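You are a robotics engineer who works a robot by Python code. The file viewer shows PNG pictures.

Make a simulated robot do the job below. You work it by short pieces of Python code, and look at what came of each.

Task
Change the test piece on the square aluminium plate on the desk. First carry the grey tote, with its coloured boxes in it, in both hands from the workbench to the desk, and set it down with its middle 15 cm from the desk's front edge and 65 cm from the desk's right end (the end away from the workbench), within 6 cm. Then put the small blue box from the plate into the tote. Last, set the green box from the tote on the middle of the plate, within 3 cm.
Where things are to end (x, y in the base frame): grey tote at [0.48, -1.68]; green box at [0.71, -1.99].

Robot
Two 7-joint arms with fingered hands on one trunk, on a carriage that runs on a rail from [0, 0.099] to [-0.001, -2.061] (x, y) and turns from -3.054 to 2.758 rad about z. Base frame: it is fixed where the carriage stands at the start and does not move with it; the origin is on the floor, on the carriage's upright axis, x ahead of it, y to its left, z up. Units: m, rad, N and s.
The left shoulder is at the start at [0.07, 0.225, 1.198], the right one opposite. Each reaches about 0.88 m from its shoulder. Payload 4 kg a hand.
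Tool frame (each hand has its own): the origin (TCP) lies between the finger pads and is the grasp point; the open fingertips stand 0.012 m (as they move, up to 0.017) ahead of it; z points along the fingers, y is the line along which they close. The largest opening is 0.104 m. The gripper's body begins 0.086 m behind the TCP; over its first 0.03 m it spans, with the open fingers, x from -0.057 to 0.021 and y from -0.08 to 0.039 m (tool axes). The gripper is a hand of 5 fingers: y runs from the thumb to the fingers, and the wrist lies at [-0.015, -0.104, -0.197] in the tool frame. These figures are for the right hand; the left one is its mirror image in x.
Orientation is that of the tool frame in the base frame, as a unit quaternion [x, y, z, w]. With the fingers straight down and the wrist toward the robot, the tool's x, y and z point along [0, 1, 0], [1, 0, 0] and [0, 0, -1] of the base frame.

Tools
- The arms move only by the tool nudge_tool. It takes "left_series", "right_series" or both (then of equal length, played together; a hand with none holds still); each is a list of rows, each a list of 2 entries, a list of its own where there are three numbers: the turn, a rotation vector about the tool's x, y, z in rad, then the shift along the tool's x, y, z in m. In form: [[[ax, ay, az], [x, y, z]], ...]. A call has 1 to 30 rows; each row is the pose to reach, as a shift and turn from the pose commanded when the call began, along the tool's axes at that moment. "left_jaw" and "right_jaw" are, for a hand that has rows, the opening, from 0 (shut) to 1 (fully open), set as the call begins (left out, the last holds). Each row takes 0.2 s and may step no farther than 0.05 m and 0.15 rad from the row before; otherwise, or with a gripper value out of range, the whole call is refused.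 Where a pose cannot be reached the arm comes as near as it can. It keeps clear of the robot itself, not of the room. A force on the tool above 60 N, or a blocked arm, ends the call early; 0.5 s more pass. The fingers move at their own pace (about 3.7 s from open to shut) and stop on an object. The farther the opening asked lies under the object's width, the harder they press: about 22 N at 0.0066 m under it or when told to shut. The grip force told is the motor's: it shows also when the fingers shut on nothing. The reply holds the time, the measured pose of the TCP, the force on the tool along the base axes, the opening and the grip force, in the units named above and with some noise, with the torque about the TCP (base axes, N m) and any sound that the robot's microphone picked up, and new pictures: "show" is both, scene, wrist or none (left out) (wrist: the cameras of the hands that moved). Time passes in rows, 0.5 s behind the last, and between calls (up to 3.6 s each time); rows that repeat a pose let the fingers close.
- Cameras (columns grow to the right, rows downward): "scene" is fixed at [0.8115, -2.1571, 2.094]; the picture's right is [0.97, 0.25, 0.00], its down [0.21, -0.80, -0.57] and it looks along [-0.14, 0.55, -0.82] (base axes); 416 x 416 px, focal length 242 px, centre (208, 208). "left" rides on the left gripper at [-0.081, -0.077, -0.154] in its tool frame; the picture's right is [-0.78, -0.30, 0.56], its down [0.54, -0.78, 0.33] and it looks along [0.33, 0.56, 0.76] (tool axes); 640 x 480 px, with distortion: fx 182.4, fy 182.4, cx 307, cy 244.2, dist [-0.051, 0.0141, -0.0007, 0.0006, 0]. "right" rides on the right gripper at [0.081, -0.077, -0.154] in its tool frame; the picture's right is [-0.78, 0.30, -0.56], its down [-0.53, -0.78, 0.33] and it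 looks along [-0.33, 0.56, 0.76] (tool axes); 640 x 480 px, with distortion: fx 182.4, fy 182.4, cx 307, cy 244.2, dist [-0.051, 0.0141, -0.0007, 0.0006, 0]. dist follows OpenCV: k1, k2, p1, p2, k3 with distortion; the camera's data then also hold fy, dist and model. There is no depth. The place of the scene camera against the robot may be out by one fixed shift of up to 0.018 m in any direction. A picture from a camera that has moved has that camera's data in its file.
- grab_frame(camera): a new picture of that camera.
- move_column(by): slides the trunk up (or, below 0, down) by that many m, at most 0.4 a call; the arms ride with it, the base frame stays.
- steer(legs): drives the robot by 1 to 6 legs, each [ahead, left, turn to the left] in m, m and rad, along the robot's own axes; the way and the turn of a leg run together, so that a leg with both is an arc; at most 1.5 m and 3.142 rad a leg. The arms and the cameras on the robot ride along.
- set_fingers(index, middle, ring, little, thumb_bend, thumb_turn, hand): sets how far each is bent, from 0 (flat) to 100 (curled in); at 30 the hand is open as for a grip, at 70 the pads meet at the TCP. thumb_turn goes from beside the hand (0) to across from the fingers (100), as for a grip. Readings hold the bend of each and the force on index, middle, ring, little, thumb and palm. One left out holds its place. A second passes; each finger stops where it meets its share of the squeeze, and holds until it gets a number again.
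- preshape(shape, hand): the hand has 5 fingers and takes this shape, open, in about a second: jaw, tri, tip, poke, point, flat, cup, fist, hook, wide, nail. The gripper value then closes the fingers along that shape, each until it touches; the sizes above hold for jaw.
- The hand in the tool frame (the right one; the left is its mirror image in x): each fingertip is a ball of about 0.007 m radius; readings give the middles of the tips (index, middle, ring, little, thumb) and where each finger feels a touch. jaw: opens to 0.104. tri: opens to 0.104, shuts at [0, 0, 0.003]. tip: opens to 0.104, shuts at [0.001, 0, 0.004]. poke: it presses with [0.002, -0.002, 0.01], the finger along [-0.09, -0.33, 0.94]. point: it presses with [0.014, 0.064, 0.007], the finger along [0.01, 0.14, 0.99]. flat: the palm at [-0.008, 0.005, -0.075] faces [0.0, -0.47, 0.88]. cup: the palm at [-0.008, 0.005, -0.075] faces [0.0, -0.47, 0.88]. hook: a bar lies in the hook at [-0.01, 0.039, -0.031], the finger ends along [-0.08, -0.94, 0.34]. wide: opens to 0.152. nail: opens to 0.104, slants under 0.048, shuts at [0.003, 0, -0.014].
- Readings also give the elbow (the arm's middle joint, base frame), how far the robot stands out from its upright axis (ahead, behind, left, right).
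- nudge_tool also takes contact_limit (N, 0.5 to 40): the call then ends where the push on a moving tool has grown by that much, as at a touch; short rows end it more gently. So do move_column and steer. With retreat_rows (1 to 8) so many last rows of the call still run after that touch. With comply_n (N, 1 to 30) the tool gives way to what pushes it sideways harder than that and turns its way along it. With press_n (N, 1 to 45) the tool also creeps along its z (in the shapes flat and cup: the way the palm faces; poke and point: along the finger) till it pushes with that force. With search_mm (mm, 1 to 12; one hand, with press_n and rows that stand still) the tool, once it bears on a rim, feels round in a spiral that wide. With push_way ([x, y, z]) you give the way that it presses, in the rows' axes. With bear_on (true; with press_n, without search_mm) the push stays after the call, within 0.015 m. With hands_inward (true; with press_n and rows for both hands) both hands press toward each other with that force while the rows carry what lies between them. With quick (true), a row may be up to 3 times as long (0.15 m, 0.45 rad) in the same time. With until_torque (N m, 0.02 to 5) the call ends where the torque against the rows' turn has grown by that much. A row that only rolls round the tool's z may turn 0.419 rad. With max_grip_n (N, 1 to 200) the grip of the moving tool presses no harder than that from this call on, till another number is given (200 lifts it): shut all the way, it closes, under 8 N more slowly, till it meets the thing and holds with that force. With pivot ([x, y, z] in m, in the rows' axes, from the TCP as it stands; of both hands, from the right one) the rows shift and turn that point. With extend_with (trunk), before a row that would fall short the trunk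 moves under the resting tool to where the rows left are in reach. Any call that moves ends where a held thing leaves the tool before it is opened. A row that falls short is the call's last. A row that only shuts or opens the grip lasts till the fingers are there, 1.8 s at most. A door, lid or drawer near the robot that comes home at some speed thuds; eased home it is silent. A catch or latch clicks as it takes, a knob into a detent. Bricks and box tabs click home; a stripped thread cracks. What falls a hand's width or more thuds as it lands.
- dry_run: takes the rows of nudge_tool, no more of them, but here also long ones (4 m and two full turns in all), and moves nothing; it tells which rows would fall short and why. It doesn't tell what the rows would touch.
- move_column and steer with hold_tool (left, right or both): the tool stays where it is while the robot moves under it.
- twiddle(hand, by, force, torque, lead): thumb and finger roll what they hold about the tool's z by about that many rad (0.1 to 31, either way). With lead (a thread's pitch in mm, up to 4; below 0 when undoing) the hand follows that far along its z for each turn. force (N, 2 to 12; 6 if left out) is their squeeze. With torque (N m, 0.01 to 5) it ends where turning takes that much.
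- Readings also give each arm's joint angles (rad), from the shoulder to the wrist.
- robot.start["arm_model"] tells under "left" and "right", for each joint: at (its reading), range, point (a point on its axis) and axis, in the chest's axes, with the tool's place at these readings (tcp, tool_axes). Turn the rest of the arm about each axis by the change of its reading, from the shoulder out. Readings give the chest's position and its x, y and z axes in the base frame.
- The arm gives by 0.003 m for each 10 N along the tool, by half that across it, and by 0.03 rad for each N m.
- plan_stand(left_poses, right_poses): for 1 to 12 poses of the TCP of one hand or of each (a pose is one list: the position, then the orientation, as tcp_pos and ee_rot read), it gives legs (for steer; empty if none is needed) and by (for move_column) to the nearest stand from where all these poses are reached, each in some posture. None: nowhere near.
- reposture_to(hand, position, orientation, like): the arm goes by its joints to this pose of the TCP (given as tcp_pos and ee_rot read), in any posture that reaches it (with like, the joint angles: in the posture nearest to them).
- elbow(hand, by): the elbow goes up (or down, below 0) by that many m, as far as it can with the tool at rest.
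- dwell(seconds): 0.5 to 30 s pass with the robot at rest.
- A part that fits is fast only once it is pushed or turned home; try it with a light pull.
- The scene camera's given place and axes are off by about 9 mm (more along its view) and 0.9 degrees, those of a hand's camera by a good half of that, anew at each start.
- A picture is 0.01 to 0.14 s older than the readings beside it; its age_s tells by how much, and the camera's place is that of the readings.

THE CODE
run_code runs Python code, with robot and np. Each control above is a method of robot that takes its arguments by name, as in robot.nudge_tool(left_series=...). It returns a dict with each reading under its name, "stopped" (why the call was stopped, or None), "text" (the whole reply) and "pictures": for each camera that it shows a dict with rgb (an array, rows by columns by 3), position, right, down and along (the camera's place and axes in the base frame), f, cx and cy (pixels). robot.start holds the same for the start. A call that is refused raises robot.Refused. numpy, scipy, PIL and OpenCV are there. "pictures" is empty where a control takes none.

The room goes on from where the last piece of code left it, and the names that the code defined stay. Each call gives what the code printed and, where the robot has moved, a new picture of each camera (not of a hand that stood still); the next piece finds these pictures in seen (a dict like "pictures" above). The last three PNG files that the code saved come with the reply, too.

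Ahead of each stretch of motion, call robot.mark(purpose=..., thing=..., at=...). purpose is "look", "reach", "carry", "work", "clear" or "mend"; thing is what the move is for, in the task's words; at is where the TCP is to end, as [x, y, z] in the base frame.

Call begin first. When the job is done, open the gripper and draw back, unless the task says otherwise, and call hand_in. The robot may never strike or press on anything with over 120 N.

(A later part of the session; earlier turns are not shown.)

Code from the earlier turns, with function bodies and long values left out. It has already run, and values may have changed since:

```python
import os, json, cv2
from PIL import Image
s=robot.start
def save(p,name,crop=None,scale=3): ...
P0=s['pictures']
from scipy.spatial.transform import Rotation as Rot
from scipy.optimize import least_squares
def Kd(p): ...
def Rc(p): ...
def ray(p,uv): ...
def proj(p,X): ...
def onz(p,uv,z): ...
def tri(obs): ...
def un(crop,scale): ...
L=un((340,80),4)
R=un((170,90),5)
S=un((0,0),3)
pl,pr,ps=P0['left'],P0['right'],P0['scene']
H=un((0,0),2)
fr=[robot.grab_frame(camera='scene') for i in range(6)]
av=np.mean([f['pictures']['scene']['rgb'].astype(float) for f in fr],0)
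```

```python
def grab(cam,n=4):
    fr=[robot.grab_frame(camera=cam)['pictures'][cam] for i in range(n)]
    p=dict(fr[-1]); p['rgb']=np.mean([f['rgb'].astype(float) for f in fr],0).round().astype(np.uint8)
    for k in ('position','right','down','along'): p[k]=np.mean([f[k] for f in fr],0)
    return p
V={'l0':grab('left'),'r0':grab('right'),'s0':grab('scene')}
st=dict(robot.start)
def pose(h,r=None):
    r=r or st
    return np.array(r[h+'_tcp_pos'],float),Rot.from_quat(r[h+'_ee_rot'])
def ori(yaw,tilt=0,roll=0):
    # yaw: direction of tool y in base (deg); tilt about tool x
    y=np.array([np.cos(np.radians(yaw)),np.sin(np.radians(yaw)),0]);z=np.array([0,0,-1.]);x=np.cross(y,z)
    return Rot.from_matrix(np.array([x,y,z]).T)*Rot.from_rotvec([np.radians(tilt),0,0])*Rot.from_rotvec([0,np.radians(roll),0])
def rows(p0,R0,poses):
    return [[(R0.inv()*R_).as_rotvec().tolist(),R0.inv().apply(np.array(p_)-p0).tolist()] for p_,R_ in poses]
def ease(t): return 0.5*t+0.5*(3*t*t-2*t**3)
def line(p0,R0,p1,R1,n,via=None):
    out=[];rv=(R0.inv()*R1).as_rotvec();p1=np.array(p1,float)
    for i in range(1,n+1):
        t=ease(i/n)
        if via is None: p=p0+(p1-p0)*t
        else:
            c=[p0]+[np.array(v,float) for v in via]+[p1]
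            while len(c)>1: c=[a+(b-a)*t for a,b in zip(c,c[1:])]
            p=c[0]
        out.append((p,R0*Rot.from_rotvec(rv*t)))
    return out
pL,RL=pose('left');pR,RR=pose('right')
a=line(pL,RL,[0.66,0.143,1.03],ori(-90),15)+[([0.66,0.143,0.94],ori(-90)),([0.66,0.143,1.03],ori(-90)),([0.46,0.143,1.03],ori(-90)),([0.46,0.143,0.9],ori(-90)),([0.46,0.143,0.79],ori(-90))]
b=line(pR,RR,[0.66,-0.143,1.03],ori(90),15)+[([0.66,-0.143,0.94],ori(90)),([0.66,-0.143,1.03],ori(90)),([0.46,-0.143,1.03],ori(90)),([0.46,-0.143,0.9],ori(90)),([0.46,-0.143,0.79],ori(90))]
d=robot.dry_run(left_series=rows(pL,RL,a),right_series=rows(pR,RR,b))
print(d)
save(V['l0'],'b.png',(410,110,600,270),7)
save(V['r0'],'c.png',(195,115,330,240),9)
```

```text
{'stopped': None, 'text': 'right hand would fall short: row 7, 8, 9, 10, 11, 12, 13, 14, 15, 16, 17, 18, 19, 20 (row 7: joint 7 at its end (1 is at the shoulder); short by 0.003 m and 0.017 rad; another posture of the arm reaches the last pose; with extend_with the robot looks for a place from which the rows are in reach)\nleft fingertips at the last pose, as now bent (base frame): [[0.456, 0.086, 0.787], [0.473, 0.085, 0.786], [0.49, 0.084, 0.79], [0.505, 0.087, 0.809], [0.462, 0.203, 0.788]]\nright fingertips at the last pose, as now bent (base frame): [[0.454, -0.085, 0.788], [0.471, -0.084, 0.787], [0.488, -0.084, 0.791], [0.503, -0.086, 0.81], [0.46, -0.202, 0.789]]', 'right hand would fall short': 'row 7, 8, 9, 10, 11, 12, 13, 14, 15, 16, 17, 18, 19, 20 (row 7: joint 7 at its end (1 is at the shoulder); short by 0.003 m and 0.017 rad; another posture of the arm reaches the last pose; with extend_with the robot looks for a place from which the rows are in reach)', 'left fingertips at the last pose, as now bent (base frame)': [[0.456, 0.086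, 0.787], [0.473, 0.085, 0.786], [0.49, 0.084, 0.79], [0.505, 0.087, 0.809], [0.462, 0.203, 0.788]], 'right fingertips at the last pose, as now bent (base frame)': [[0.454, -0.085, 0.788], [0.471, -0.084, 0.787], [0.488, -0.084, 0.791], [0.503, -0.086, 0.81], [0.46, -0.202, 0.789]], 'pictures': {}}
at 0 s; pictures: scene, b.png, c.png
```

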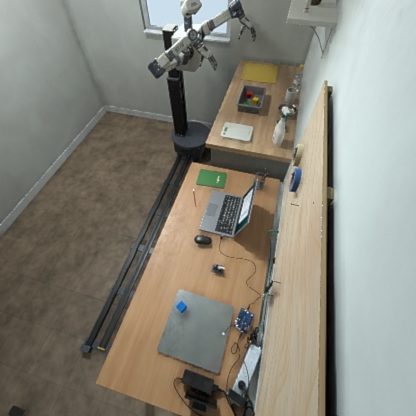

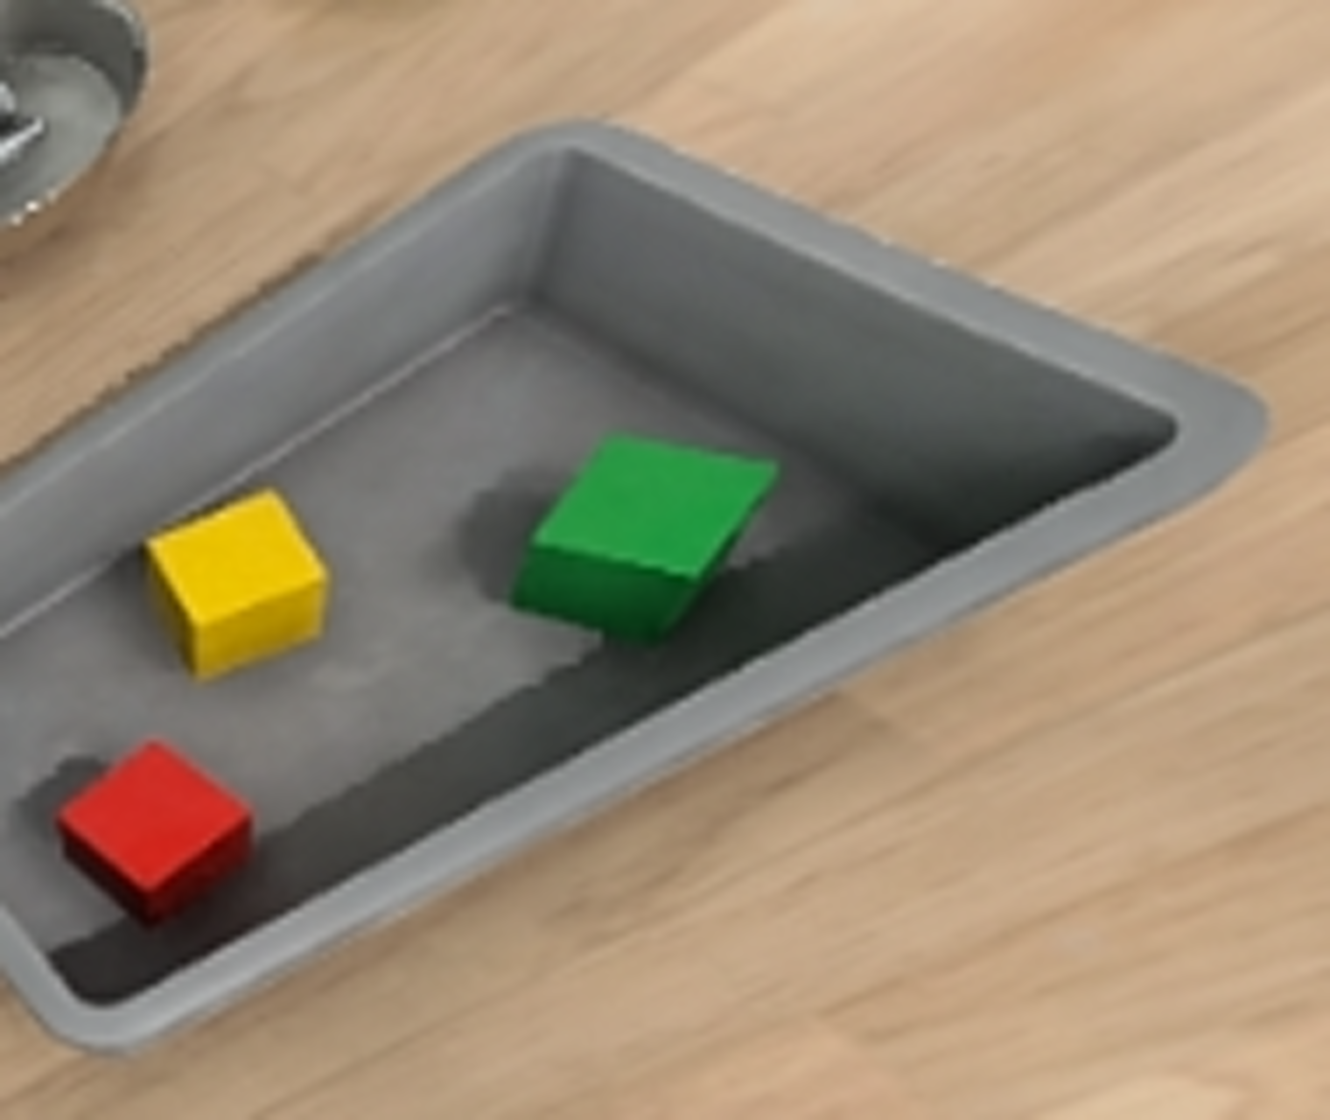

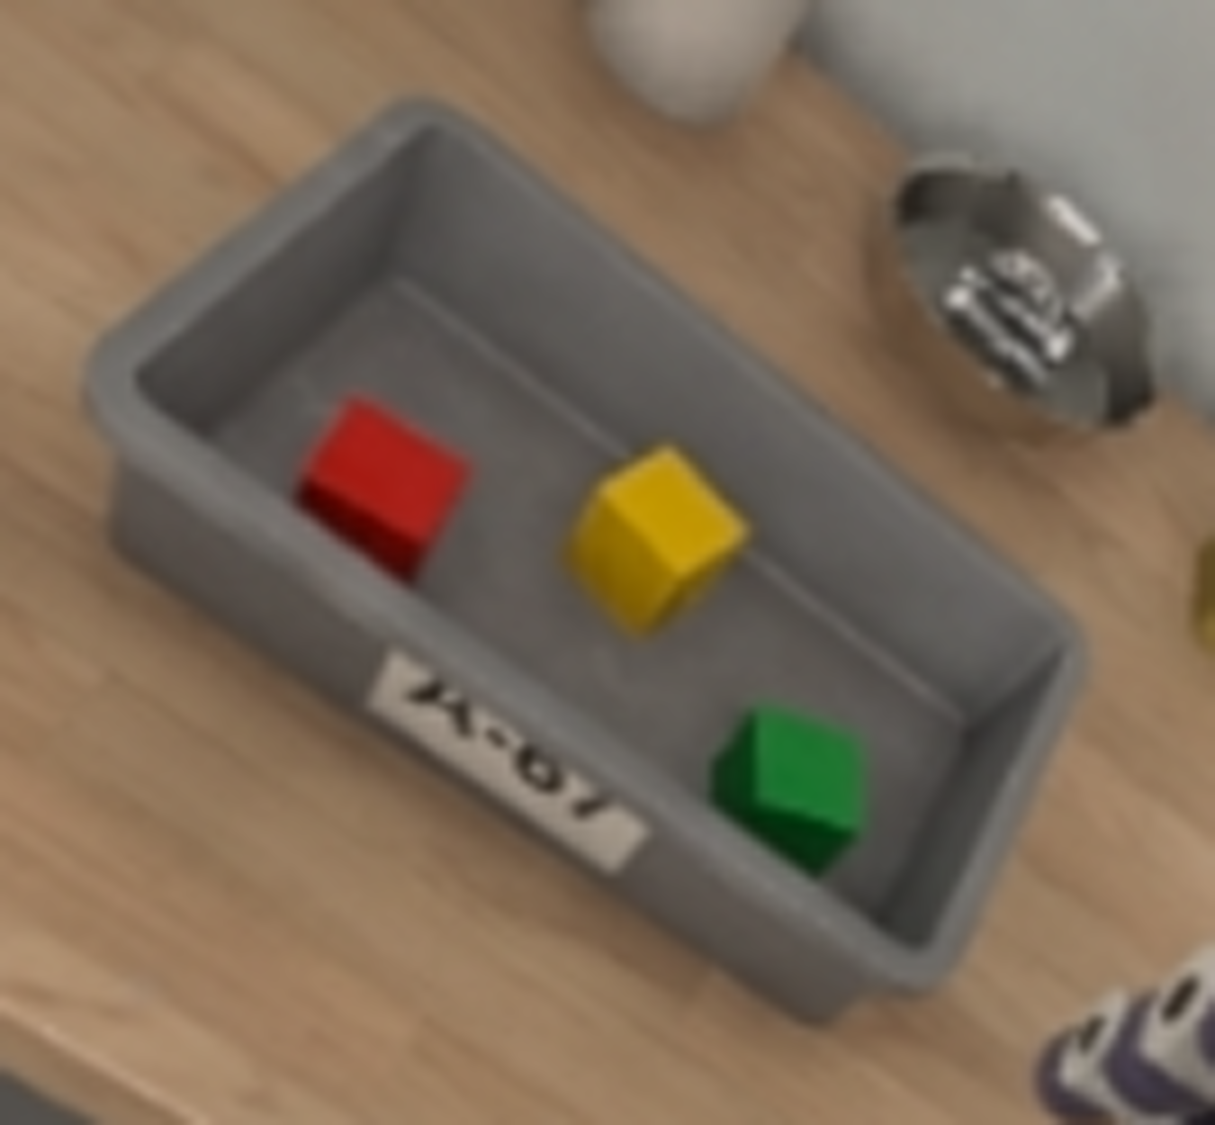

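```python
AM=robot.start['arm_model']
def fk(h,q,full=False):
    m=AM[h];Rm=np.eye(3);t=np.zeros(3);pts=[]
    for i in range(7):
        p=np.array(m['point'][i]);a=np.array(m['axis'][i]);a=a/np.linalg.norm(a)
        pts.append(Rm@p+t)
        r=cv2.Rodrigues(a*(q[i]-m['at'][i]))[0]
        t=Rm@(p-r@p)+t;Rm=Rm@r
    P=Rm@np.array(m['tcp'])+t;A=Rm@np.array(m['tool_axes']).T
    return (P,A,np.array(pts)) if full else (P,A)
def ik(h,p,R_,q0,w=0.01):
    lo,hi=np.array(AM[h]['range']).T;q0=np.clip(q0,lo+1e-3,hi-1e-3);M=R_.as_matrix()
    def f(q):
        P,A=fk(h,q);return np.r_[(P-p)*5,Rot.from_matrix(A@M.T).as_rotvec(),w*(q-q0)]
    r=least_squares(f,q0,bounds=(lo,hi));return r.x,np.linalg.norm(r.fun[:6])
ch=np.array([0,0,1.198])
q=np.array(AM['left']['at'])
for p_,R_ in a:
    q,e=ik('left',np.array(p_)-ch,R_,q);print(np.round(p_,3),q.round(2),round(e,4),(fk('left',q,True)[2][3]+ch).round(2))
rng=np.random.default_rng(0)
lo,hi=np.array(AM['right']['range']).T
sol=[]
for i in range(50):
    q,e=ik('right',np.array([.66,-.143,1.03])-ch,ori(90),rng.uniform(lo,hi),0.001)
    if e<2e-3: sol.append(q)
for q in sorted(sol,key=lambda q:(q[5]>0,q[0])): print(q.round(2),(fk('right',q,True)[2][3]+ch).round(2))
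L=un((410,110),7);R=un((195,115),9)
pairs0=[('g1',(612,434),(860,732)),('g2',(779,462),(862,828)),('g3',(697,573),(757,796)),('g4',(530,543),(757,703)),
('y1',(145,541),(668,445)),('y2',(272,489),(750,527)),('y3',(328,572),(680,573)),('y4',(196,621),(600,487)),('y4b',(200,681),(566,550)),('y3b',(320,635),(642,637)),
('r1',(157,738),(472,465)),('r2',(253,818),(421,545)),('r3',(149,893),(301,478)),('r4',(57,818),(355,395))]
for n,u,v in pairs0: print(n,*tri([(V['l0'],L(*u)),(V['r0'],R(*v))]))
```

```text
[0.525 0.02  1.26 ] [ 2.02  0.38 -1.33  1.66  1.41 -1.72  1.2 ] 0.0 [0.36 0.33 1.34]
[0.532 0.026 1.247] [ 1.98  0.42 -1.32  1.69  1.4  -1.66  1.11] 0.0 [0.36 0.35 1.33]
[0.541 0.034 1.233] [ 1.93  0.47 -1.32  1.7   1.4  -1.59  1.  ] 0.0 [0.36 0.36 1.31]
[0.551 0.043 1.216] [ 1.88  0.51 -1.31  1.71  1.4  -1.52  0.87] 0.0 [0.36 0.37 1.3 ]
[0.561 0.053 1.198] [ 1.82  0.55 -1.3   1.71  1.42 -1.45  0.72] 0.0 [0.36 0.39 1.28]
[0.572 0.063 1.179] [ 1.76  0.59 -1.29  1.69  1.45 -1.38  0.54] 0.0 [0.36 0.4  1.26]
[0.584 0.073 1.16 ] [ 1.7   0.62 -1.27  1.65  1.5  -1.32  0.34] 0.0 [0.36 0.41 1.24]
[0.596 0.084 1.14 ] [ 1.64  0.63 -1.26  1.59  1.56 -1.28  0.13] 0.0 [0.35 0.41 1.22]
[0.607 0.095 1.12 ] [ 1.59  0.63 -1.24  1.52  1.63 -1.27 -0.09] 0.0 [0.36 0.41 1.21]
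[0.618 0.105 1.101] [ 1.54  0.62 -1.22  1.43  1.69 -1.28 -0.31] 0.0 [0.36 0.41 1.2 ]
[0.629 0.115 1.083] [ 1.5   0.6  -1.2   1.33  1.75 -1.31 -0.51] 0.0 [0.36 0.4  1.19]
[0.639 0.123 1.066] [ 1.48  0.57 -1.19  1.23  1.79 -1.36 -0.7 ] 0.0 [0.37 0.39 1.18]
[0.647 0.131 1.052] [ 1.46  0.53 -1.18  1.13  1.83 -1.4  -0.86] 0.0 [0.37 0.38 1.17]
[0.654 0.138 1.039] [ 1.45  0.5  -1.18  1.03  1.85 -1.45 -1.  ] 0.0 [0.38 0.37 1.17]
[0.66  0.143 1.03 ] [ 1.45  0.46 -1.18  0.94  1.86 -1.49 -1.11] 0.0 [0.38 0.36 1.17]
[0.66  0.143 0.94 ] [ 1.31  0.46 -1.2   0.93  1.83 -1.37 -1.2 ] 0.0 [0.37 0.36 1.13]
[0.66  0.143 1.03 ] [ 1.45  0.46 -1.18  0.94  1.86 -1.49 -1.11] 0.0 [0.38 0.36 1.17]
[0.46  0.143 1.03 ] [ 1.31  0.94 -1.16  1.94  1.87 -1.28 -0.62] 0.0002 [0.28 0.49 1.15]
[0.46  0.143 0.9  ] [ 1.09  0.94 -1.27  1.9   1.71 -1.07 -0.77] 0.0 [0.26 0.49 1.1 ]
[0.46  0.143 0.79 ] [ 0.92  0.87 -1.35  1.74  1.64 -0.91 -0.93] 0.0 [0.26 0.47 1.06]
[ 1.17  0.11 -0.14  0.94  0.9  -1.95 -1.19] [ 0.39 -0.26  1.08]
[ 1.2   0.24 -0.42  0.94  1.2  -1.83 -1.12] [ 0.39 -0.3   1.1 ]
[ 1.26  0.33 -0.64  0.94  1.41 -1.73 -1.09] [ 0.39 -0.32  1.11]
[ 1.4   0.44 -1.06  0.94  1.76 -1.54 -1.09] [ 0.38 -0.35  1.15]
[ 1.45  0.46 -1.18  0.94  1.86 -1.49 -1.11] [ 0.38 -0.36  1.17]
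[ 1.49 -0.4   1.28  0.94 -0.74 -2.01 -1.89] [ 0.39 -0.11  1.18]
[ 1.63  0.49 -1.59  0.94  2.2  -1.34 -1.18] [ 0.38 -0.37  1.21]
[ 1.89 -0.34  2.22  0.94 -1.57 -1.64 -2.06] [ 0.38 -0.13  1.29]
[ 2.   -0.22  2.57  0.94 -1.88 -1.48 -2.03] [ 0.38 -0.16  1.32]
[ 1.16  0.04  0.    0.94 -2.4   2.01  1.89] [ 0.39 -0.24  1.08]
[ 1.16  0.04  0.    0.94 -2.4   2.01  1.89] [ 0.39 -0.24  1.08]
[ 1.4   0.44 -1.06  0.94 -1.38  1.54  2.05] [ 0.38 -0.35  1.15]
[ 1.48  0.47 -1.25  0.94 -1.22  1.46  2.03] [ 0.38 -0.36  1.18]
[ 1.49 -0.4   1.28  0.94  2.4   2.01  1.25] [ 0.39 -0.11  1.18]
[ 1.49 -0.4   1.28  0.94  2.4   2.01  1.25] [ 0.39 -0.11  1.18]
[ 1.49 -0.4   1.28  0.94  2.4   2.01  1.25] [ 0.39 -0.11  1.18]
[ 1.67  0.49 -1.69  0.94 -0.86  1.3   1.93] [ 0.38 -0.37  1.23]
[ 1.75 -0.4   1.87  0.94  1.87  1.79  1.11] [ 0.39 -0.11  1.25]
[ 1.9  -0.33  2.25  0.94  1.55  1.63  1.08] [ 0.38 -0.13  1.29]
[ 1.99  0.31 -2.54  0.94 -0.03  1.14  1.58] [ 0.38 -0.32  1.32]
[ 2.    0.3  -2.56  0.94  0.    1.14  1.57] [ 0.38 -0.32  1.32]
[ 2.   -0.22  2.57  0.94  1.26  1.48  1.11] [ 0.38 -0.16  1.32]
[ 2.   -0.22  2.57  0.94  1.26  1.48  1.11] [ 0.38 -0.16  1.32]
[ 2.   -0.22  2.57  0.94  1.26  1.48  1.11] [ 0.38 -0.16  1.32]
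g1 [ 0.6613 -0.3512  0.9444] [0.0005, 0.0005]
g2 [ 0.6262 -0.3683  0.9433] [0.0002, 0.0002]
g3 [ 0.6082 -0.3318  0.9447] [0.0002, 0.0002]
g4 [ 0.6457 -0.3157  0.9402] [0.001, 0.001]
y1 [ 0.7251 -0.2417  0.9373] [0.0005, 0.0005]
y2 [ 0.7128 -0.2807  0.9413] [0.001, 0.001]
y3 [ 0.673  -0.2709  0.9413] [0.0002, 0.0002]
y4 [ 0.685  -0.2331  0.9387] [0.0004, 0.0004]
y4b [ 0.6809 -0.2323  0.9059] [0.0027, 0.0027]
y3b [ 0.6725 -0.2711  0.9031] [0.0019, 0.0019]
r1 [ 0.6545 -0.1979  0.9397] [0.0014, 0.0014]
r2 [ 0.6123 -0.2023  0.9403] [0.0018, 0.0018]
r3 [ 0.6084 -0.1637  0.9371] [0.0016, 0.0016]
r4 [ 0.6494 -0.1575  0.9375] [0.0023, 0.0023]
at 0 s; pictures: none, as the robot has not moved
```

```python
def show(r,keys=None):
    global st
    st={**st,**{k:v for k,v in r.items() if k not in('pictures',)}}
    print('stopped:',r['stopped'])
    for k,v in r.items():
        if k in('pictures','text','stopped','chest axes'):continue
        if keys is None or any(x in k for x in keys): print('  ',k,v)
K1=['tcp','ee_rot','force','width','robot x','chest pos','joint','sound','moment','short']
robot.mark(purpose='reach',thing='grey tote',at=[0.655,-0.405,1.10])
r=robot.steer(legs=[[0,-0.26,0]]);show(r,K1)
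try:
    r=robot.reposture_to(hand='right',position=[0.64,-0.42,1.11],orientation=ori(85).as_quat().tolist(),like=[1.55,0.5,-1.18,1.0,1.86,-1.55,-1.0]);show(r)
except robot.Refused as e: print('refused',e)
```

```text
stopped: None
   left_tcp_pos [0.5213, -0.2454, 1.2708]
   left_ee_rot [0.707, 0.707, -0.001, 0.0]
   left_wrist_force [0.9, 0.4, 0.3]
   left_moment [0.02, -0.03, 0.0]
   left_gripper_width 0.1036
   left_finger_force 0.1
   left_finger forces [0.0, 0.1, 0.1, 0.0, 0.1, 0.0]
   left_joint angles [2.044, 0.353, -1.33, 1.642, 1.419, -1.759, 1.258]
   right_tcp_pos [0.3108, -0.6253, 1.2125]
   right_ee_rot [0.707, 0.707, 0.0, 0.0]
   right_wrist_force [-0.6, 1.1, 0.1]
   right_moment [0.0, 0.01, -0.01]
   right_gripper_width 0.1037
   right_finger_force 0.1
   right_finger forces [0.0, 0.0, 0.0, 0.0, 0.0, 0.1]
   right_joint angles [1.211, 1.855, -0.368, 2.339, -1.251, 1.555, -2.505]
   robot x, y, heading [0.0006, -0.2591, 0.004]
   chest position [0.0006, -0.2612, 1.1978]
stopped: None
   t 6.9
   left_tcp_pos [0.5215, -0.2451, 1.2694]
   left_ee_rot [0.707, 0.707, -0.001, 0.0]
   left_wrist_force [0.3, -1.2, 0.4]
   left_moment [-0.01, 0.02, -0.02]
   left_gripper_width 0.1036
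   left_finger_force 0.1
   left_shape jaw
   left_bend [30.0, 30.0, 30.0, 30.0, 30.0, 97.0]
   left_finger forces [0.1, 0.1, 0.0, 0.1, 0.0, 0.0]
   left_fingertips [[-0.0066, 0.0578, 0.0026], [0.0104, 0.0592, 0.0033], [0.0271, 0.0596, 0.0004], [0.0436, 0.0575, -0.019], [-0.0005, -0.0593, 0.002]]
   left_joint angles [2.044, 0.351, -1.33, 1.641, 1.419, -1.759, 1.258]
   left_elbow [0.3603, 0.064, 1.3514]
   right_tcp_pos [0.64, -0.4193, 1.1105]
   right_ee_rot [0.045, 0.999, 0.0, -0.001]
   right_wrist_force [0.0, 0.4, -0.2]
   right_moment [0.0, 0.05, 0.0]
   right_gripper_width 0.1038
   right_finger_force 0.1
   right_shape jaw
   right_bend [30.0, 30.0, 30.0, 30.0, 30.0, 97.0]
   right_finger forces [0.0, 0.0, 0.0, 0.0, 0.0, 0.1]
   right_fingertips [[0.006, 0.058, 0.0027], [-0.0111, 0.0597, 0.004], [-0.0275, 0.059, 0.0004], [-0.0435, 0.057, -0.0187], [0.0007, -0.059, 0.0023]]
   right_joint angles [1.539, 0.545, -1.119, 1.075, 1.862, -1.555, -0.906]
   right_elbow [0.371, -0.6482, 1.2]
   trunk travel left (down, up) [-0.693, 0.247]
   robot x, y, heading [0.0006, -0.2593, 0.004]
   stands out [0.704, 0.228, 0.58, 2.02]
   chest position [0.0003, -0.2589, 1.1984]
at 7 s; pictures: scene, right, left
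```

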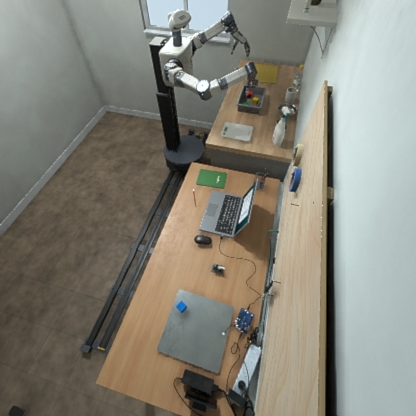

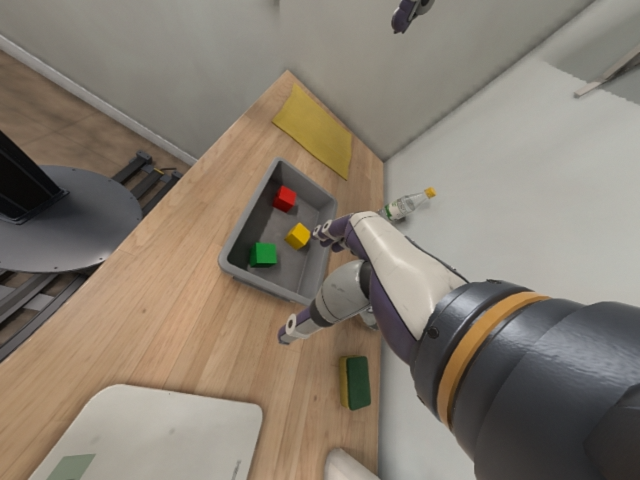

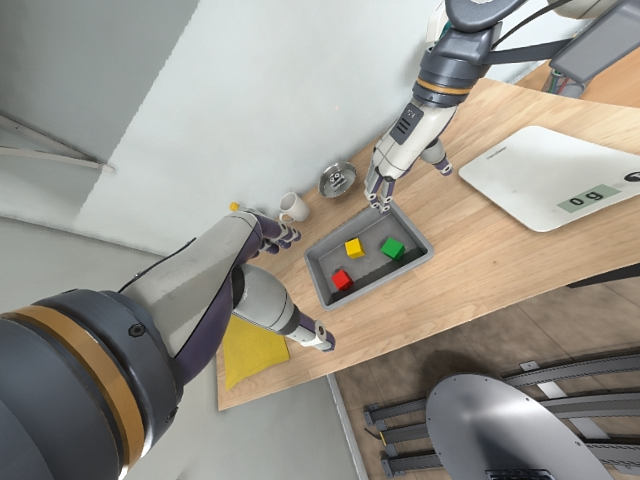

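```python
V['l1']=grab('left');V['r1']=grab('right')
pL,RL=pose('left');pR,RR=pose('right')
a=line(pL,RL,[0.655,-0.118,1.01],ori(-90.5),16,via=[[0.64,-0.13,1.15]])
b=line(pR,RR,[0.653,-0.405,1.01],ori(89.5),16)
ra,rb=rows(pL,RL,a),rows(pR,RR,b)
print(robot.dry_run(left_series=ra,right_series=rb)['text'])
robot.mark(purpose='reach',thing='grey tote',at=[0.653,-0.403,0.94])
r=robot.nudge_tool(left_series=ra,right_series=rb,left_jaw=0.42,right_jaw=0.42);show(r)
V['l2']=grab('left');V['r2']=grab('right');st2=dict(st)
save(V['r1'],'a.png',(205,145,355,320),7)
save(V['l2'],'b.png',(230,110,470,350),5)
save(V['r2'],'c.png',(150,110,390,350),5)
```

```text
every row is in reach
left fingertips at the last pose, as now bent (base frame): [[0.648, -0.176, 1.007], [0.665, -0.177, 1.006], [0.682, -0.178, 1.01], [0.697, -0.175, 1.029], [0.655, -0.059, 1.008]]
right fingertips at the last pose, as now bent (base frame): [[0.648, -0.348, 1.006], [0.665, -0.347, 1.006], [0.682, -0.347, 1.01], [0.696, -0.349, 1.029], [0.653, -0.465, 1.008]]
stopped: None
   t 10.5
   left_tcp_pos [0.6531, -0.1191, 1.011]
   left_ee_rot [1.0, -0.005, 0.0, 0.001]
   left_wrist_force [-0.2, 0.4, -0.1]
   left_moment [0.05, 0.01, -0.01]
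   left_gripper_width 0.0421
   left_finger_force 0.1
   left_shape jaw
   left_bend [53.0, 53.0, 53.0, 53.0, 54.0, 100.0]
   left_finger forces [0.0, 0.1, 0.0, 0.0, 0.0, 0.0]
   left_fingertips [[-0.0064, 0.0295, 0.0038], [0.0115, 0.0297, 0.0044], [0.0268, 0.0287, 0.0004], [0.0424, 0.0322, -0.012], [0.0002, -0.0299, 0.0032]]
   left_joint angles [1.422, 0.487, -1.204, 0.986, 1.876, -1.454, -1.115]
   left_elbow [0.3749, 0.1095, 1.1601]
   right_tcp_pos [0.6536, -0.4054, 1.0087]
   right_ee_rot [0.005, 1.0, 0.001, 0.002]
   right_wrist_force [-0.1, -0.1, -0.7]
   right_moment [0.0, 0.01, -0.01]
   right_gripper_width 0.0424
   right_finger_force 0.1
   right_shape jaw
   right_bend [53.0, 53.0, 53.0, 53.0, 54.0, 100.0]
   right_finger forces [0.0, 0.1, 0.0, 0.1, 0.0, 0.0]
   right_fingertips [[0.0056, 0.0291, 0.0046], [-0.011, 0.0287, 0.0035], [-0.0275, 0.0302, 0.0], [-0.0425, 0.0323, -0.0121], [0.0002, -0.0302, 0.0024]]
   right_joint angles [1.382, 0.49, -1.122, 1.012, 1.806, -1.47, -1.084]
   right_elbow [0.373, -0.6304, 1.1496]
   left joints allow a turn about the tool's z of [0.524, -3.665]
   right joints allow a turn about the tool's z of [3.665, -0.698]
   trunk travel left (down, up) [-0.693, 0.247]
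   robot x, y, heading [0.0006, -0.2593, 0.004]
   stands out [0.72, 0.228, 0.58, 2.02]
   chest position [0.0001, -0.2612, 1.1972]
at 11 s; pictures: scene, right, left, a.png, b.png, c.png
```

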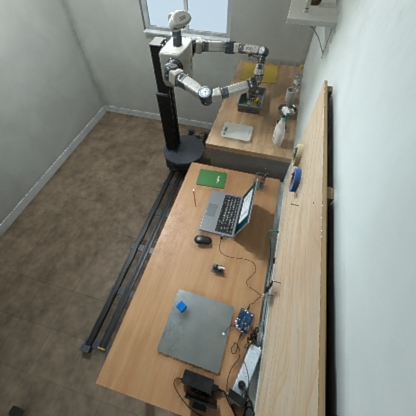

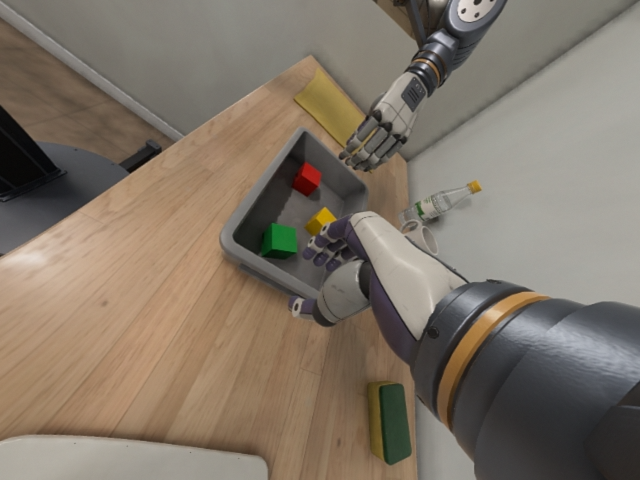

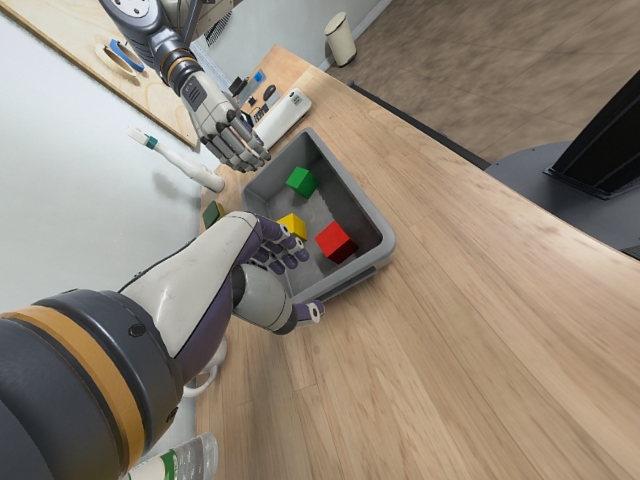

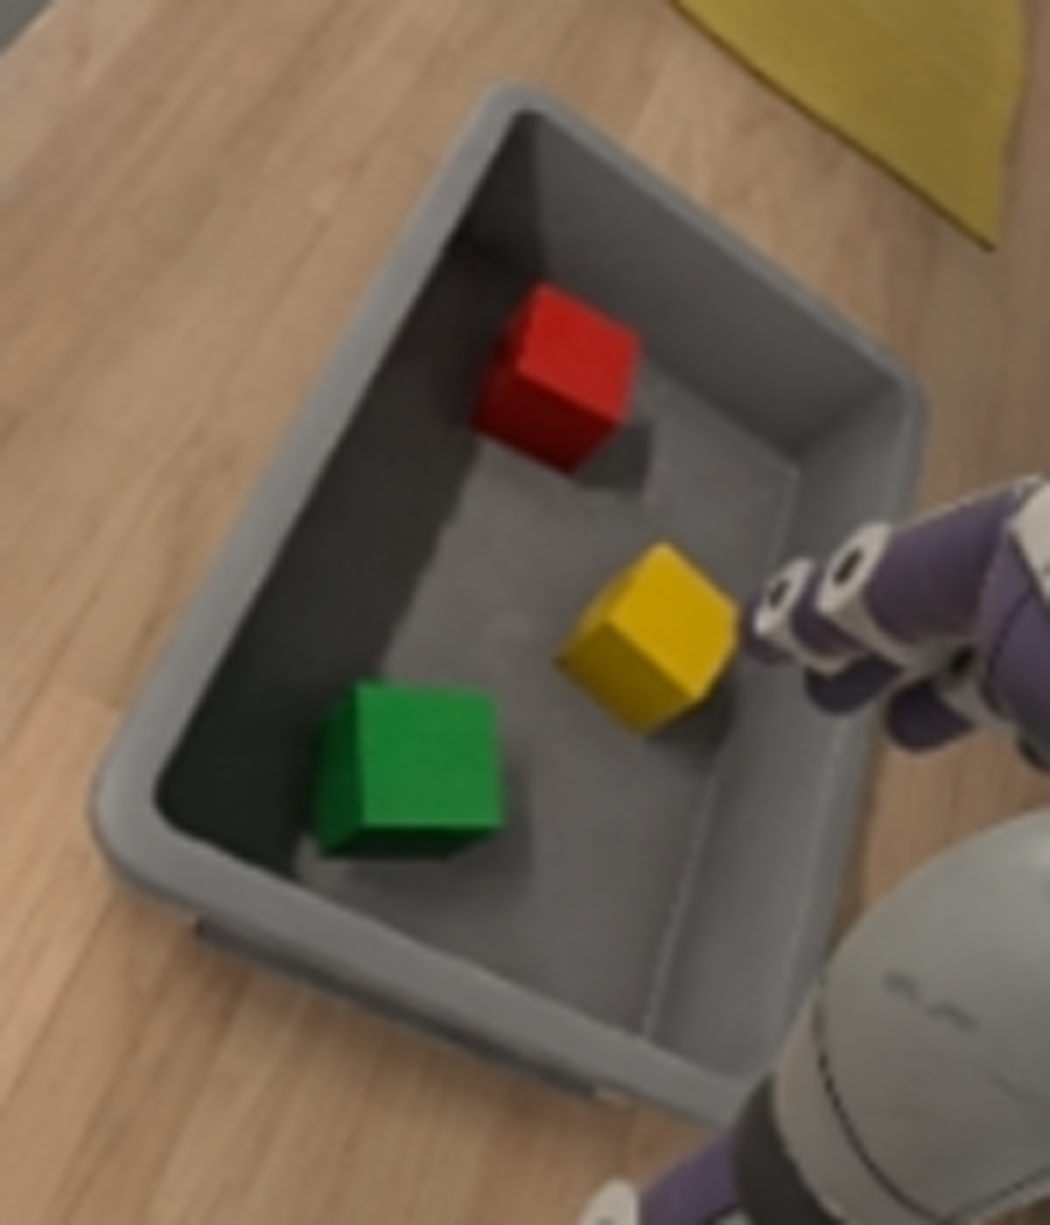

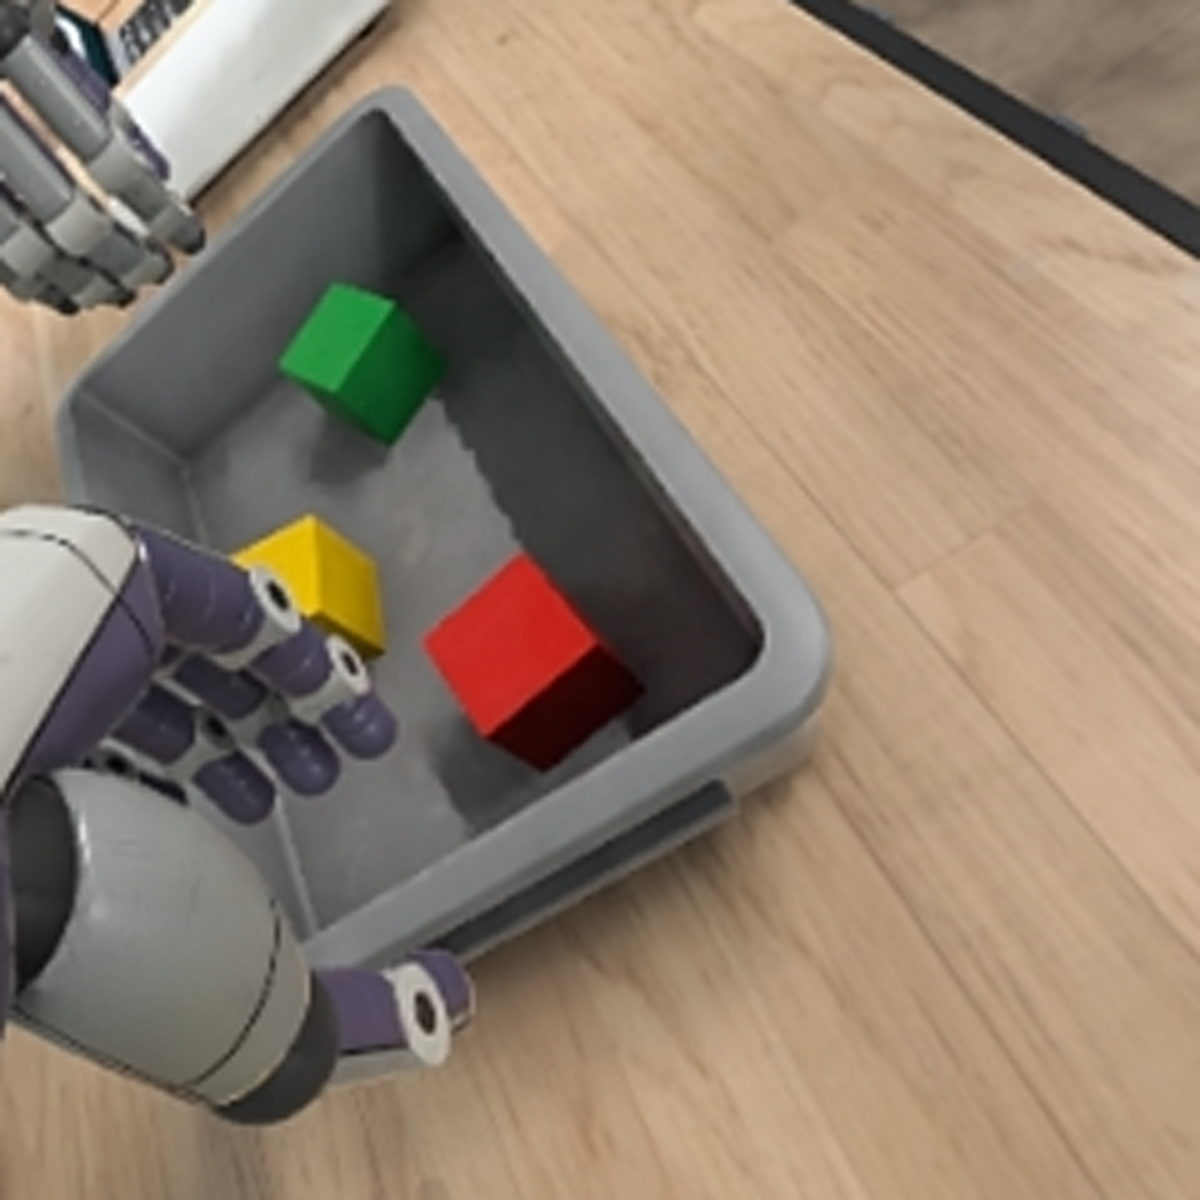

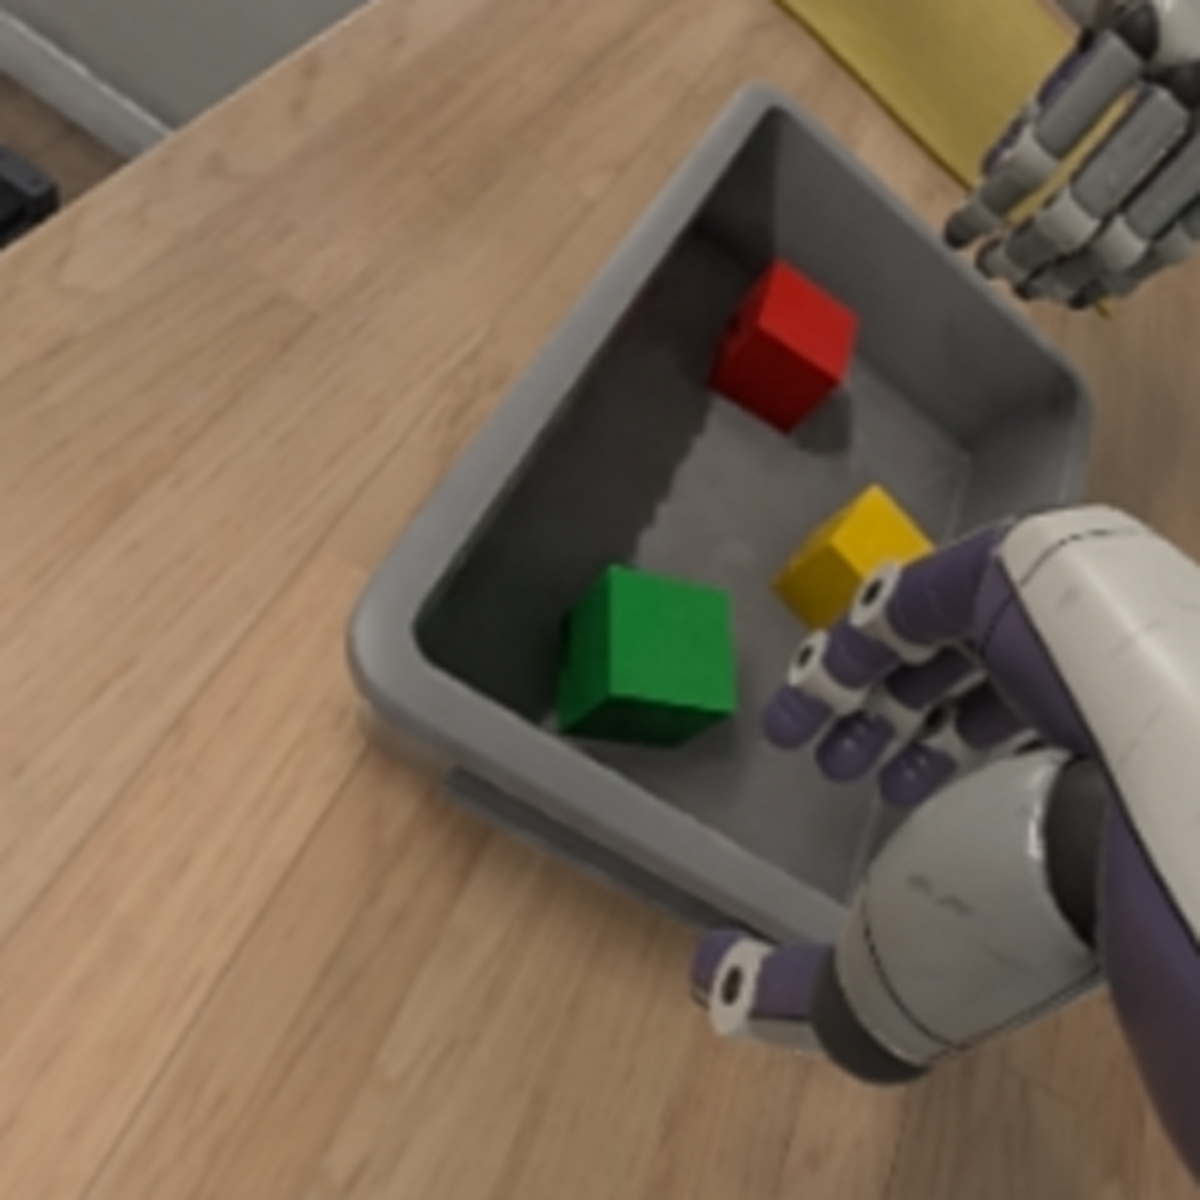

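```python
OBS=[]
L=un((410,110),7);R=un((195,115),9)
for n,u,v in pairs0:
    if n.endswith('b'):continue
    OBS+= [('l0',n,L(*u)),('r0',n,R(*v))]
for n,u,v in [('iFR',(575,148),(1066,650)),('iNR',(1180,428),(925,950)),('iNL',(100,1008),(133,380))]:
    OBS+= [('l0',n,L(*u)),('r0',n,R(*v))]
OBS+=[('r0','iFL',R(430,125)),('l0','y4b',L(200,681)),('l0','y3b',L(320,635)),('r0','y3b',R(642,637)),('l0','g4b',L(509,603)),('l0','g3b',L(655,645))]
A=un((205,145),7)
for n,u in [('g1',(503,826)),('g2',(362,824)),('g3',(357,682)),('g4',(493,692)),('y1',(738,606)),('y3',(694,699)),('y4',(607,621)),('r1',(617,422)),('r2',(514,367)),('r3',(540,283)),('r4',(640,337)),('iNR',(157,808)),('iNL',(527,108)),('iFL',(903,385)),('r1b',(572,473))]:
    OBS.append(('r1',n,A(*u)))
B=un((230,110),5);C=un((150,110),5)
for n,u in [('g1',(279,364)),('g2',(336,282)),('g3',(394,301)),('g4',(335,394)),('g4b',(391,446)),('r1',(423,641)),('r2',(524,552)),('r3',(598,640)),('r4',(484,737)),('r4b',(545,771)),('iFR',(73,397)),('iNR',(381,107)),('iNL',(763,650))]:
    OBS.append(('l2',n,B(*u)))
for n,u in [('g1',(735,711)),('g2',(610,694)),('g3',(612,565)),('g4',(728,592)),('r1',(838,377)),('r2',(754,327)),('r3',(780,259)),('r4',(858,319)),('r1b',(786,434)),('iNR',(416,640)),('iNL',(777,104)),('iFL',(1077,385))]:
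    OBS.append(('r2',n,C(*u)))
# yellow: identify by projection
for n,X in [('y1',[0.7251,-0.2417,0.9373]),('y2',[0.7128,-0.2807,0.9413]),('y3',[0.673,-0.2709,0.9413]),('y4',[0.685,-0.2331,0.9387])]:
    print(n,(proj(V['r1'],X)[0]-[205,145])*7,(proj(V['l2'],X)[0]-[230,110])*5,(proj(V['r2'],X)[0]-[150,110])*5)
OBS=[o for o in OBS if not(o[0]=='r1' and o[1][0]=='y')]
OBS+=[('r1','y1',A(738,606)),('r1','y2',A(694,699)),('r1','y3',A(607,621)),('r1','y4',A(661,542)),('l2','y4',B(317,605)),('r2','y4',C(877,485))]
OBS=[o for o in OBS if o[:2]!=('l2','y4')]
for h,v,o in(('left','l2',(230,110)),('right','r2',(150,110))):
    p,R_=pose(h,st2);print(h,(proj(V[v],p+R_.apply(st2[h+'_fingertips']))-o+.5)*5)
def corr(p,c):
    M=Rc(p);U,_,Wt=np.linalg.svd(M);M=U@Wt;M2=M@Rot.from_rotvec(c[:3]).as_matrix()
    q=dict(p);q['position']=np.array(p['position'])+M@c[3:6];q['right'],q['down'],q['along']=M2.T;return q
def bundle(OBS,extra=None):
    names=sorted({o[1] for o in OBS});names=[n for n in names if sum(o[1]==n for o in OBS)>1]
    O=[o for o in OBS if o[1] in names];views=sorted({o[0] for o in O})
    X0=np.array([tri([(V[o[0]],o[2]) for o in O if o[1]==n])[0] for n in names])
    def unp(x):
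        return {'l':x[:6],'r':x[6:12],'s':x[12:18]},dict(zip(views,x[18:18+6*len(views)].reshape(-1,6))),dict(zip(names,x[18+6*len(views):].reshape(-1,3)))
    def f(x):
        c,dv,X=unp(x);res=[]
        for v in views:
            p=corr(V[v],c[v[0]]+dv[v]);oo=[o for o in O if o[0]==v]
            res.append(((proj(p,[X[o[1]] for o in oo])-np.array([o[2] for o in oo]))/0.5).ravel())
        for v in views: res.append(dv[v]/np.array([.002]*3+[.0008]*3)*(10 if v[0]=='s' else 1))
        res+=[c['l']/np.array([.006]*3+[.003]*3),c['r']/np.array([.006]*3+[.003]*3),c['s']/np.array([.01]*3+[.009]*3)]
        if extra: res.append(extra(X))
        return np.concatenate(res)
    r=least_squares(f,np.r_[np.zeros(18+6*len(views)),X0.ravel()],loss='soft_l1',x_scale=.003)
    c,dv,X=unp(r.x)
    for o in O:
        e=proj(corr(V[o[0]],c[o[0][0]]+dv[o[0]]),X[o[1]])[0]-o[2]
        if np.linalg.norm(e)>1.3:print('big',o[:2],e)
    return c,dv,X
def ex0(X):
    z=np.array([X[a+b][2] for a in 'gry' for b in '1234']);z2=np.array([X['i'+k][2] for k in('FL','FR','NL','NR')])
    return np.r_[(z-z.mean())/.0005,(z2-z2.mean())/.002]
CAL,DV,X=bundle(OBS,ex0)
print(CAL)
for k,v in X.items():print(k,v)
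def cv_(v): return corr(V[v],CAL[v[0]]+DV.get(v,np.zeros(6)))
```

```text
y1 [750.8753 655.4719] [246.1447 680.3433] [944.8489 590.3366]
y2 [702.8256 729.5242] [240.168 581.103] [907.8396 645.8955]
y3 [609.3672 646.9481] [324.6216 537.2914] [831.3073 563.8846]
y4 [665.1528 577.2033] [332.2217 635.7816] [876.5676 513.8567]
left [[383.367  713.0452]
 [324.6477 753.4912]
 [266.0022 785.6238]
 [178.212  793.1804]
 [446.8256 978.7642]]
right [[ 797.119   720.7876]
 [ 854.585   757.783 ]
 [ 917.7085  783.7294]
 [1000.7884  795.2379]
 [ 735.8318  980.4522]]
big ('l2', 'iFR') [ 1.2748 -0.691 ]
big ('l2', 'iNR') [-1.6725  0.1788]
{'l': array([-0.002 ,  0.0044,  0.0003,  0.005 , -0.001 ,  0.0032]), 'r': array([-0.0015, -0.0034, -0.0003,  0.0011, -0.0006, -0.0051]), 's': array([ 0.,  0.,  0.,  0.,  0., -0.])}
g1 [ 0.6546 -0.3488  0.9507]
g2 [ 0.619  -0.3655  0.9504]
g3 [ 0.6024 -0.3299  0.9508]
g4 [ 0.6381 -0.3125  0.9503]
g4b [ 0.6382 -0.3133  0.9124]
iFL [ 0.7382 -0.1227  0.9747]
iFR [ 0.7368 -0.3975  0.9736]
iNL [ 0.5684 -0.1254  0.9767]
iNR [ 0.569  -0.3941  0.977 ]
r1 [ 0.6447 -0.1969  0.9506]
r1b [ 0.6476 -0.1896  0.9058]
r2 [ 0.6057 -0.2021  0.9503]
r3 [ 0.6006 -0.1638  0.9506]
r4 [ 0.6403 -0.1581  0.9505]
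y1 [ 0.7098 -0.2385  0.9506]
y2 [ 0.7024 -0.2785  0.9505]
y3 [ 0.6647 -0.2695  0.9505]
y3b [ 0.6634 -0.2688  0.9137]
y4 [ 0.674  -0.2313  0.9506]
at 11 s; pictures: none, as the robot has not moved
```

```python
l2,r2,r1=cv_('l2'),cv_('r2'),cv_('r1')
print('left inner',[onz(l2,B(*u),.976) for u in[(320,930),(500,823),(700,697)]])
print('left outer',[onz(l2,B(*u),.97) for u in[(440,935),(600,843),(740,765)]])
print('right inner',[onz(r2,C(*u),.976) for u in[(470,685),(650,785),(840,900)]])
print('right outer',[onz(r2,C(*u),.97) for u in[(450,760),(600,843),(740,922)]])
print('near inner/outer',onz(l2,B(600,400),.976),onz(l2,B(660,395),.972),onz(r2,C(560,410),.976),onz(r2,C(505,395),.972))
print('ledge',tri([(r2,C(445,785)),(r1,A(195,930))]))
for z in (.93,.94,.95,.96): print(z,onz(l2,B(735,815),z),onz(l2,B(480,960),z),onz(r2,C(445,790),z),onz(r1,A(600,1100),z))
save(V['l2'],'b.png',(300,240,400,320),12)
save(V['r2'],'c.png',(210,230,310,310),12)
```

```text
left inner [array([ 0.6913, -0.1231,  0.976 ]), array([ 0.6366, -0.123 ,  0.976 ]), array([ 0.5844, -0.124 ,  0.976 ])]
left outer [array([ 0.6636, -0.1092,  0.97  ]), array([ 0.6193, -0.1094,  0.97  ]), array([ 0.5853, -0.109 ,  0.97  ])]
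right inner [array([ 0.5838, -0.3962,  0.976 ]), array([ 0.6314, -0.3949,  0.976 ]), array([ 0.6916, -0.3959,  0.976 ])]
right outer [array([ 0.5889, -0.4113,  0.97  ]), array([ 0.6278, -0.4113,  0.97  ]), array([ 0.669 , -0.4118,  0.97  ])]
near inner/outer [ 0.5658 -0.2081  0.976 ] [ 0.5535 -0.201   0.972 ] [ 0.5669 -0.3156  0.976 ] [ 0.5535 -0.319   0.972 ]
ledge (array([ 0.5952, -0.4014,  0.9248]), [0.0005, 0.0005])
0.93 [ 0.5957 -0.1129  0.93  ] [ 0.6743 -0.1117  0.93  ] [ 0.5957 -0.4042  0.93  ] [ 0.7175 -0.4032  0.93  ]
0.94 [ 0.5946 -0.1097  0.94  ] [ 0.6698 -0.1087  0.94  ] [ 0.5946 -0.4076  0.94  ] [ 0.7126 -0.4058  0.94  ]
0.95 [ 0.5936 -0.1066  0.95  ] [ 0.6653 -0.1056  0.95  ] [ 0.5934 -0.411   0.95  ] [ 0.7077 -0.4084  0.95  ]
0.96 [ 0.5925 -0.1035  0.96  ] [ 0.6608 -0.1026  0.96  ] [ 0.5923 -0.4143  0.96  ] [ 0.7028 -0.411   0.96  ]
at 11 s; pictures: b.png, c.png
```

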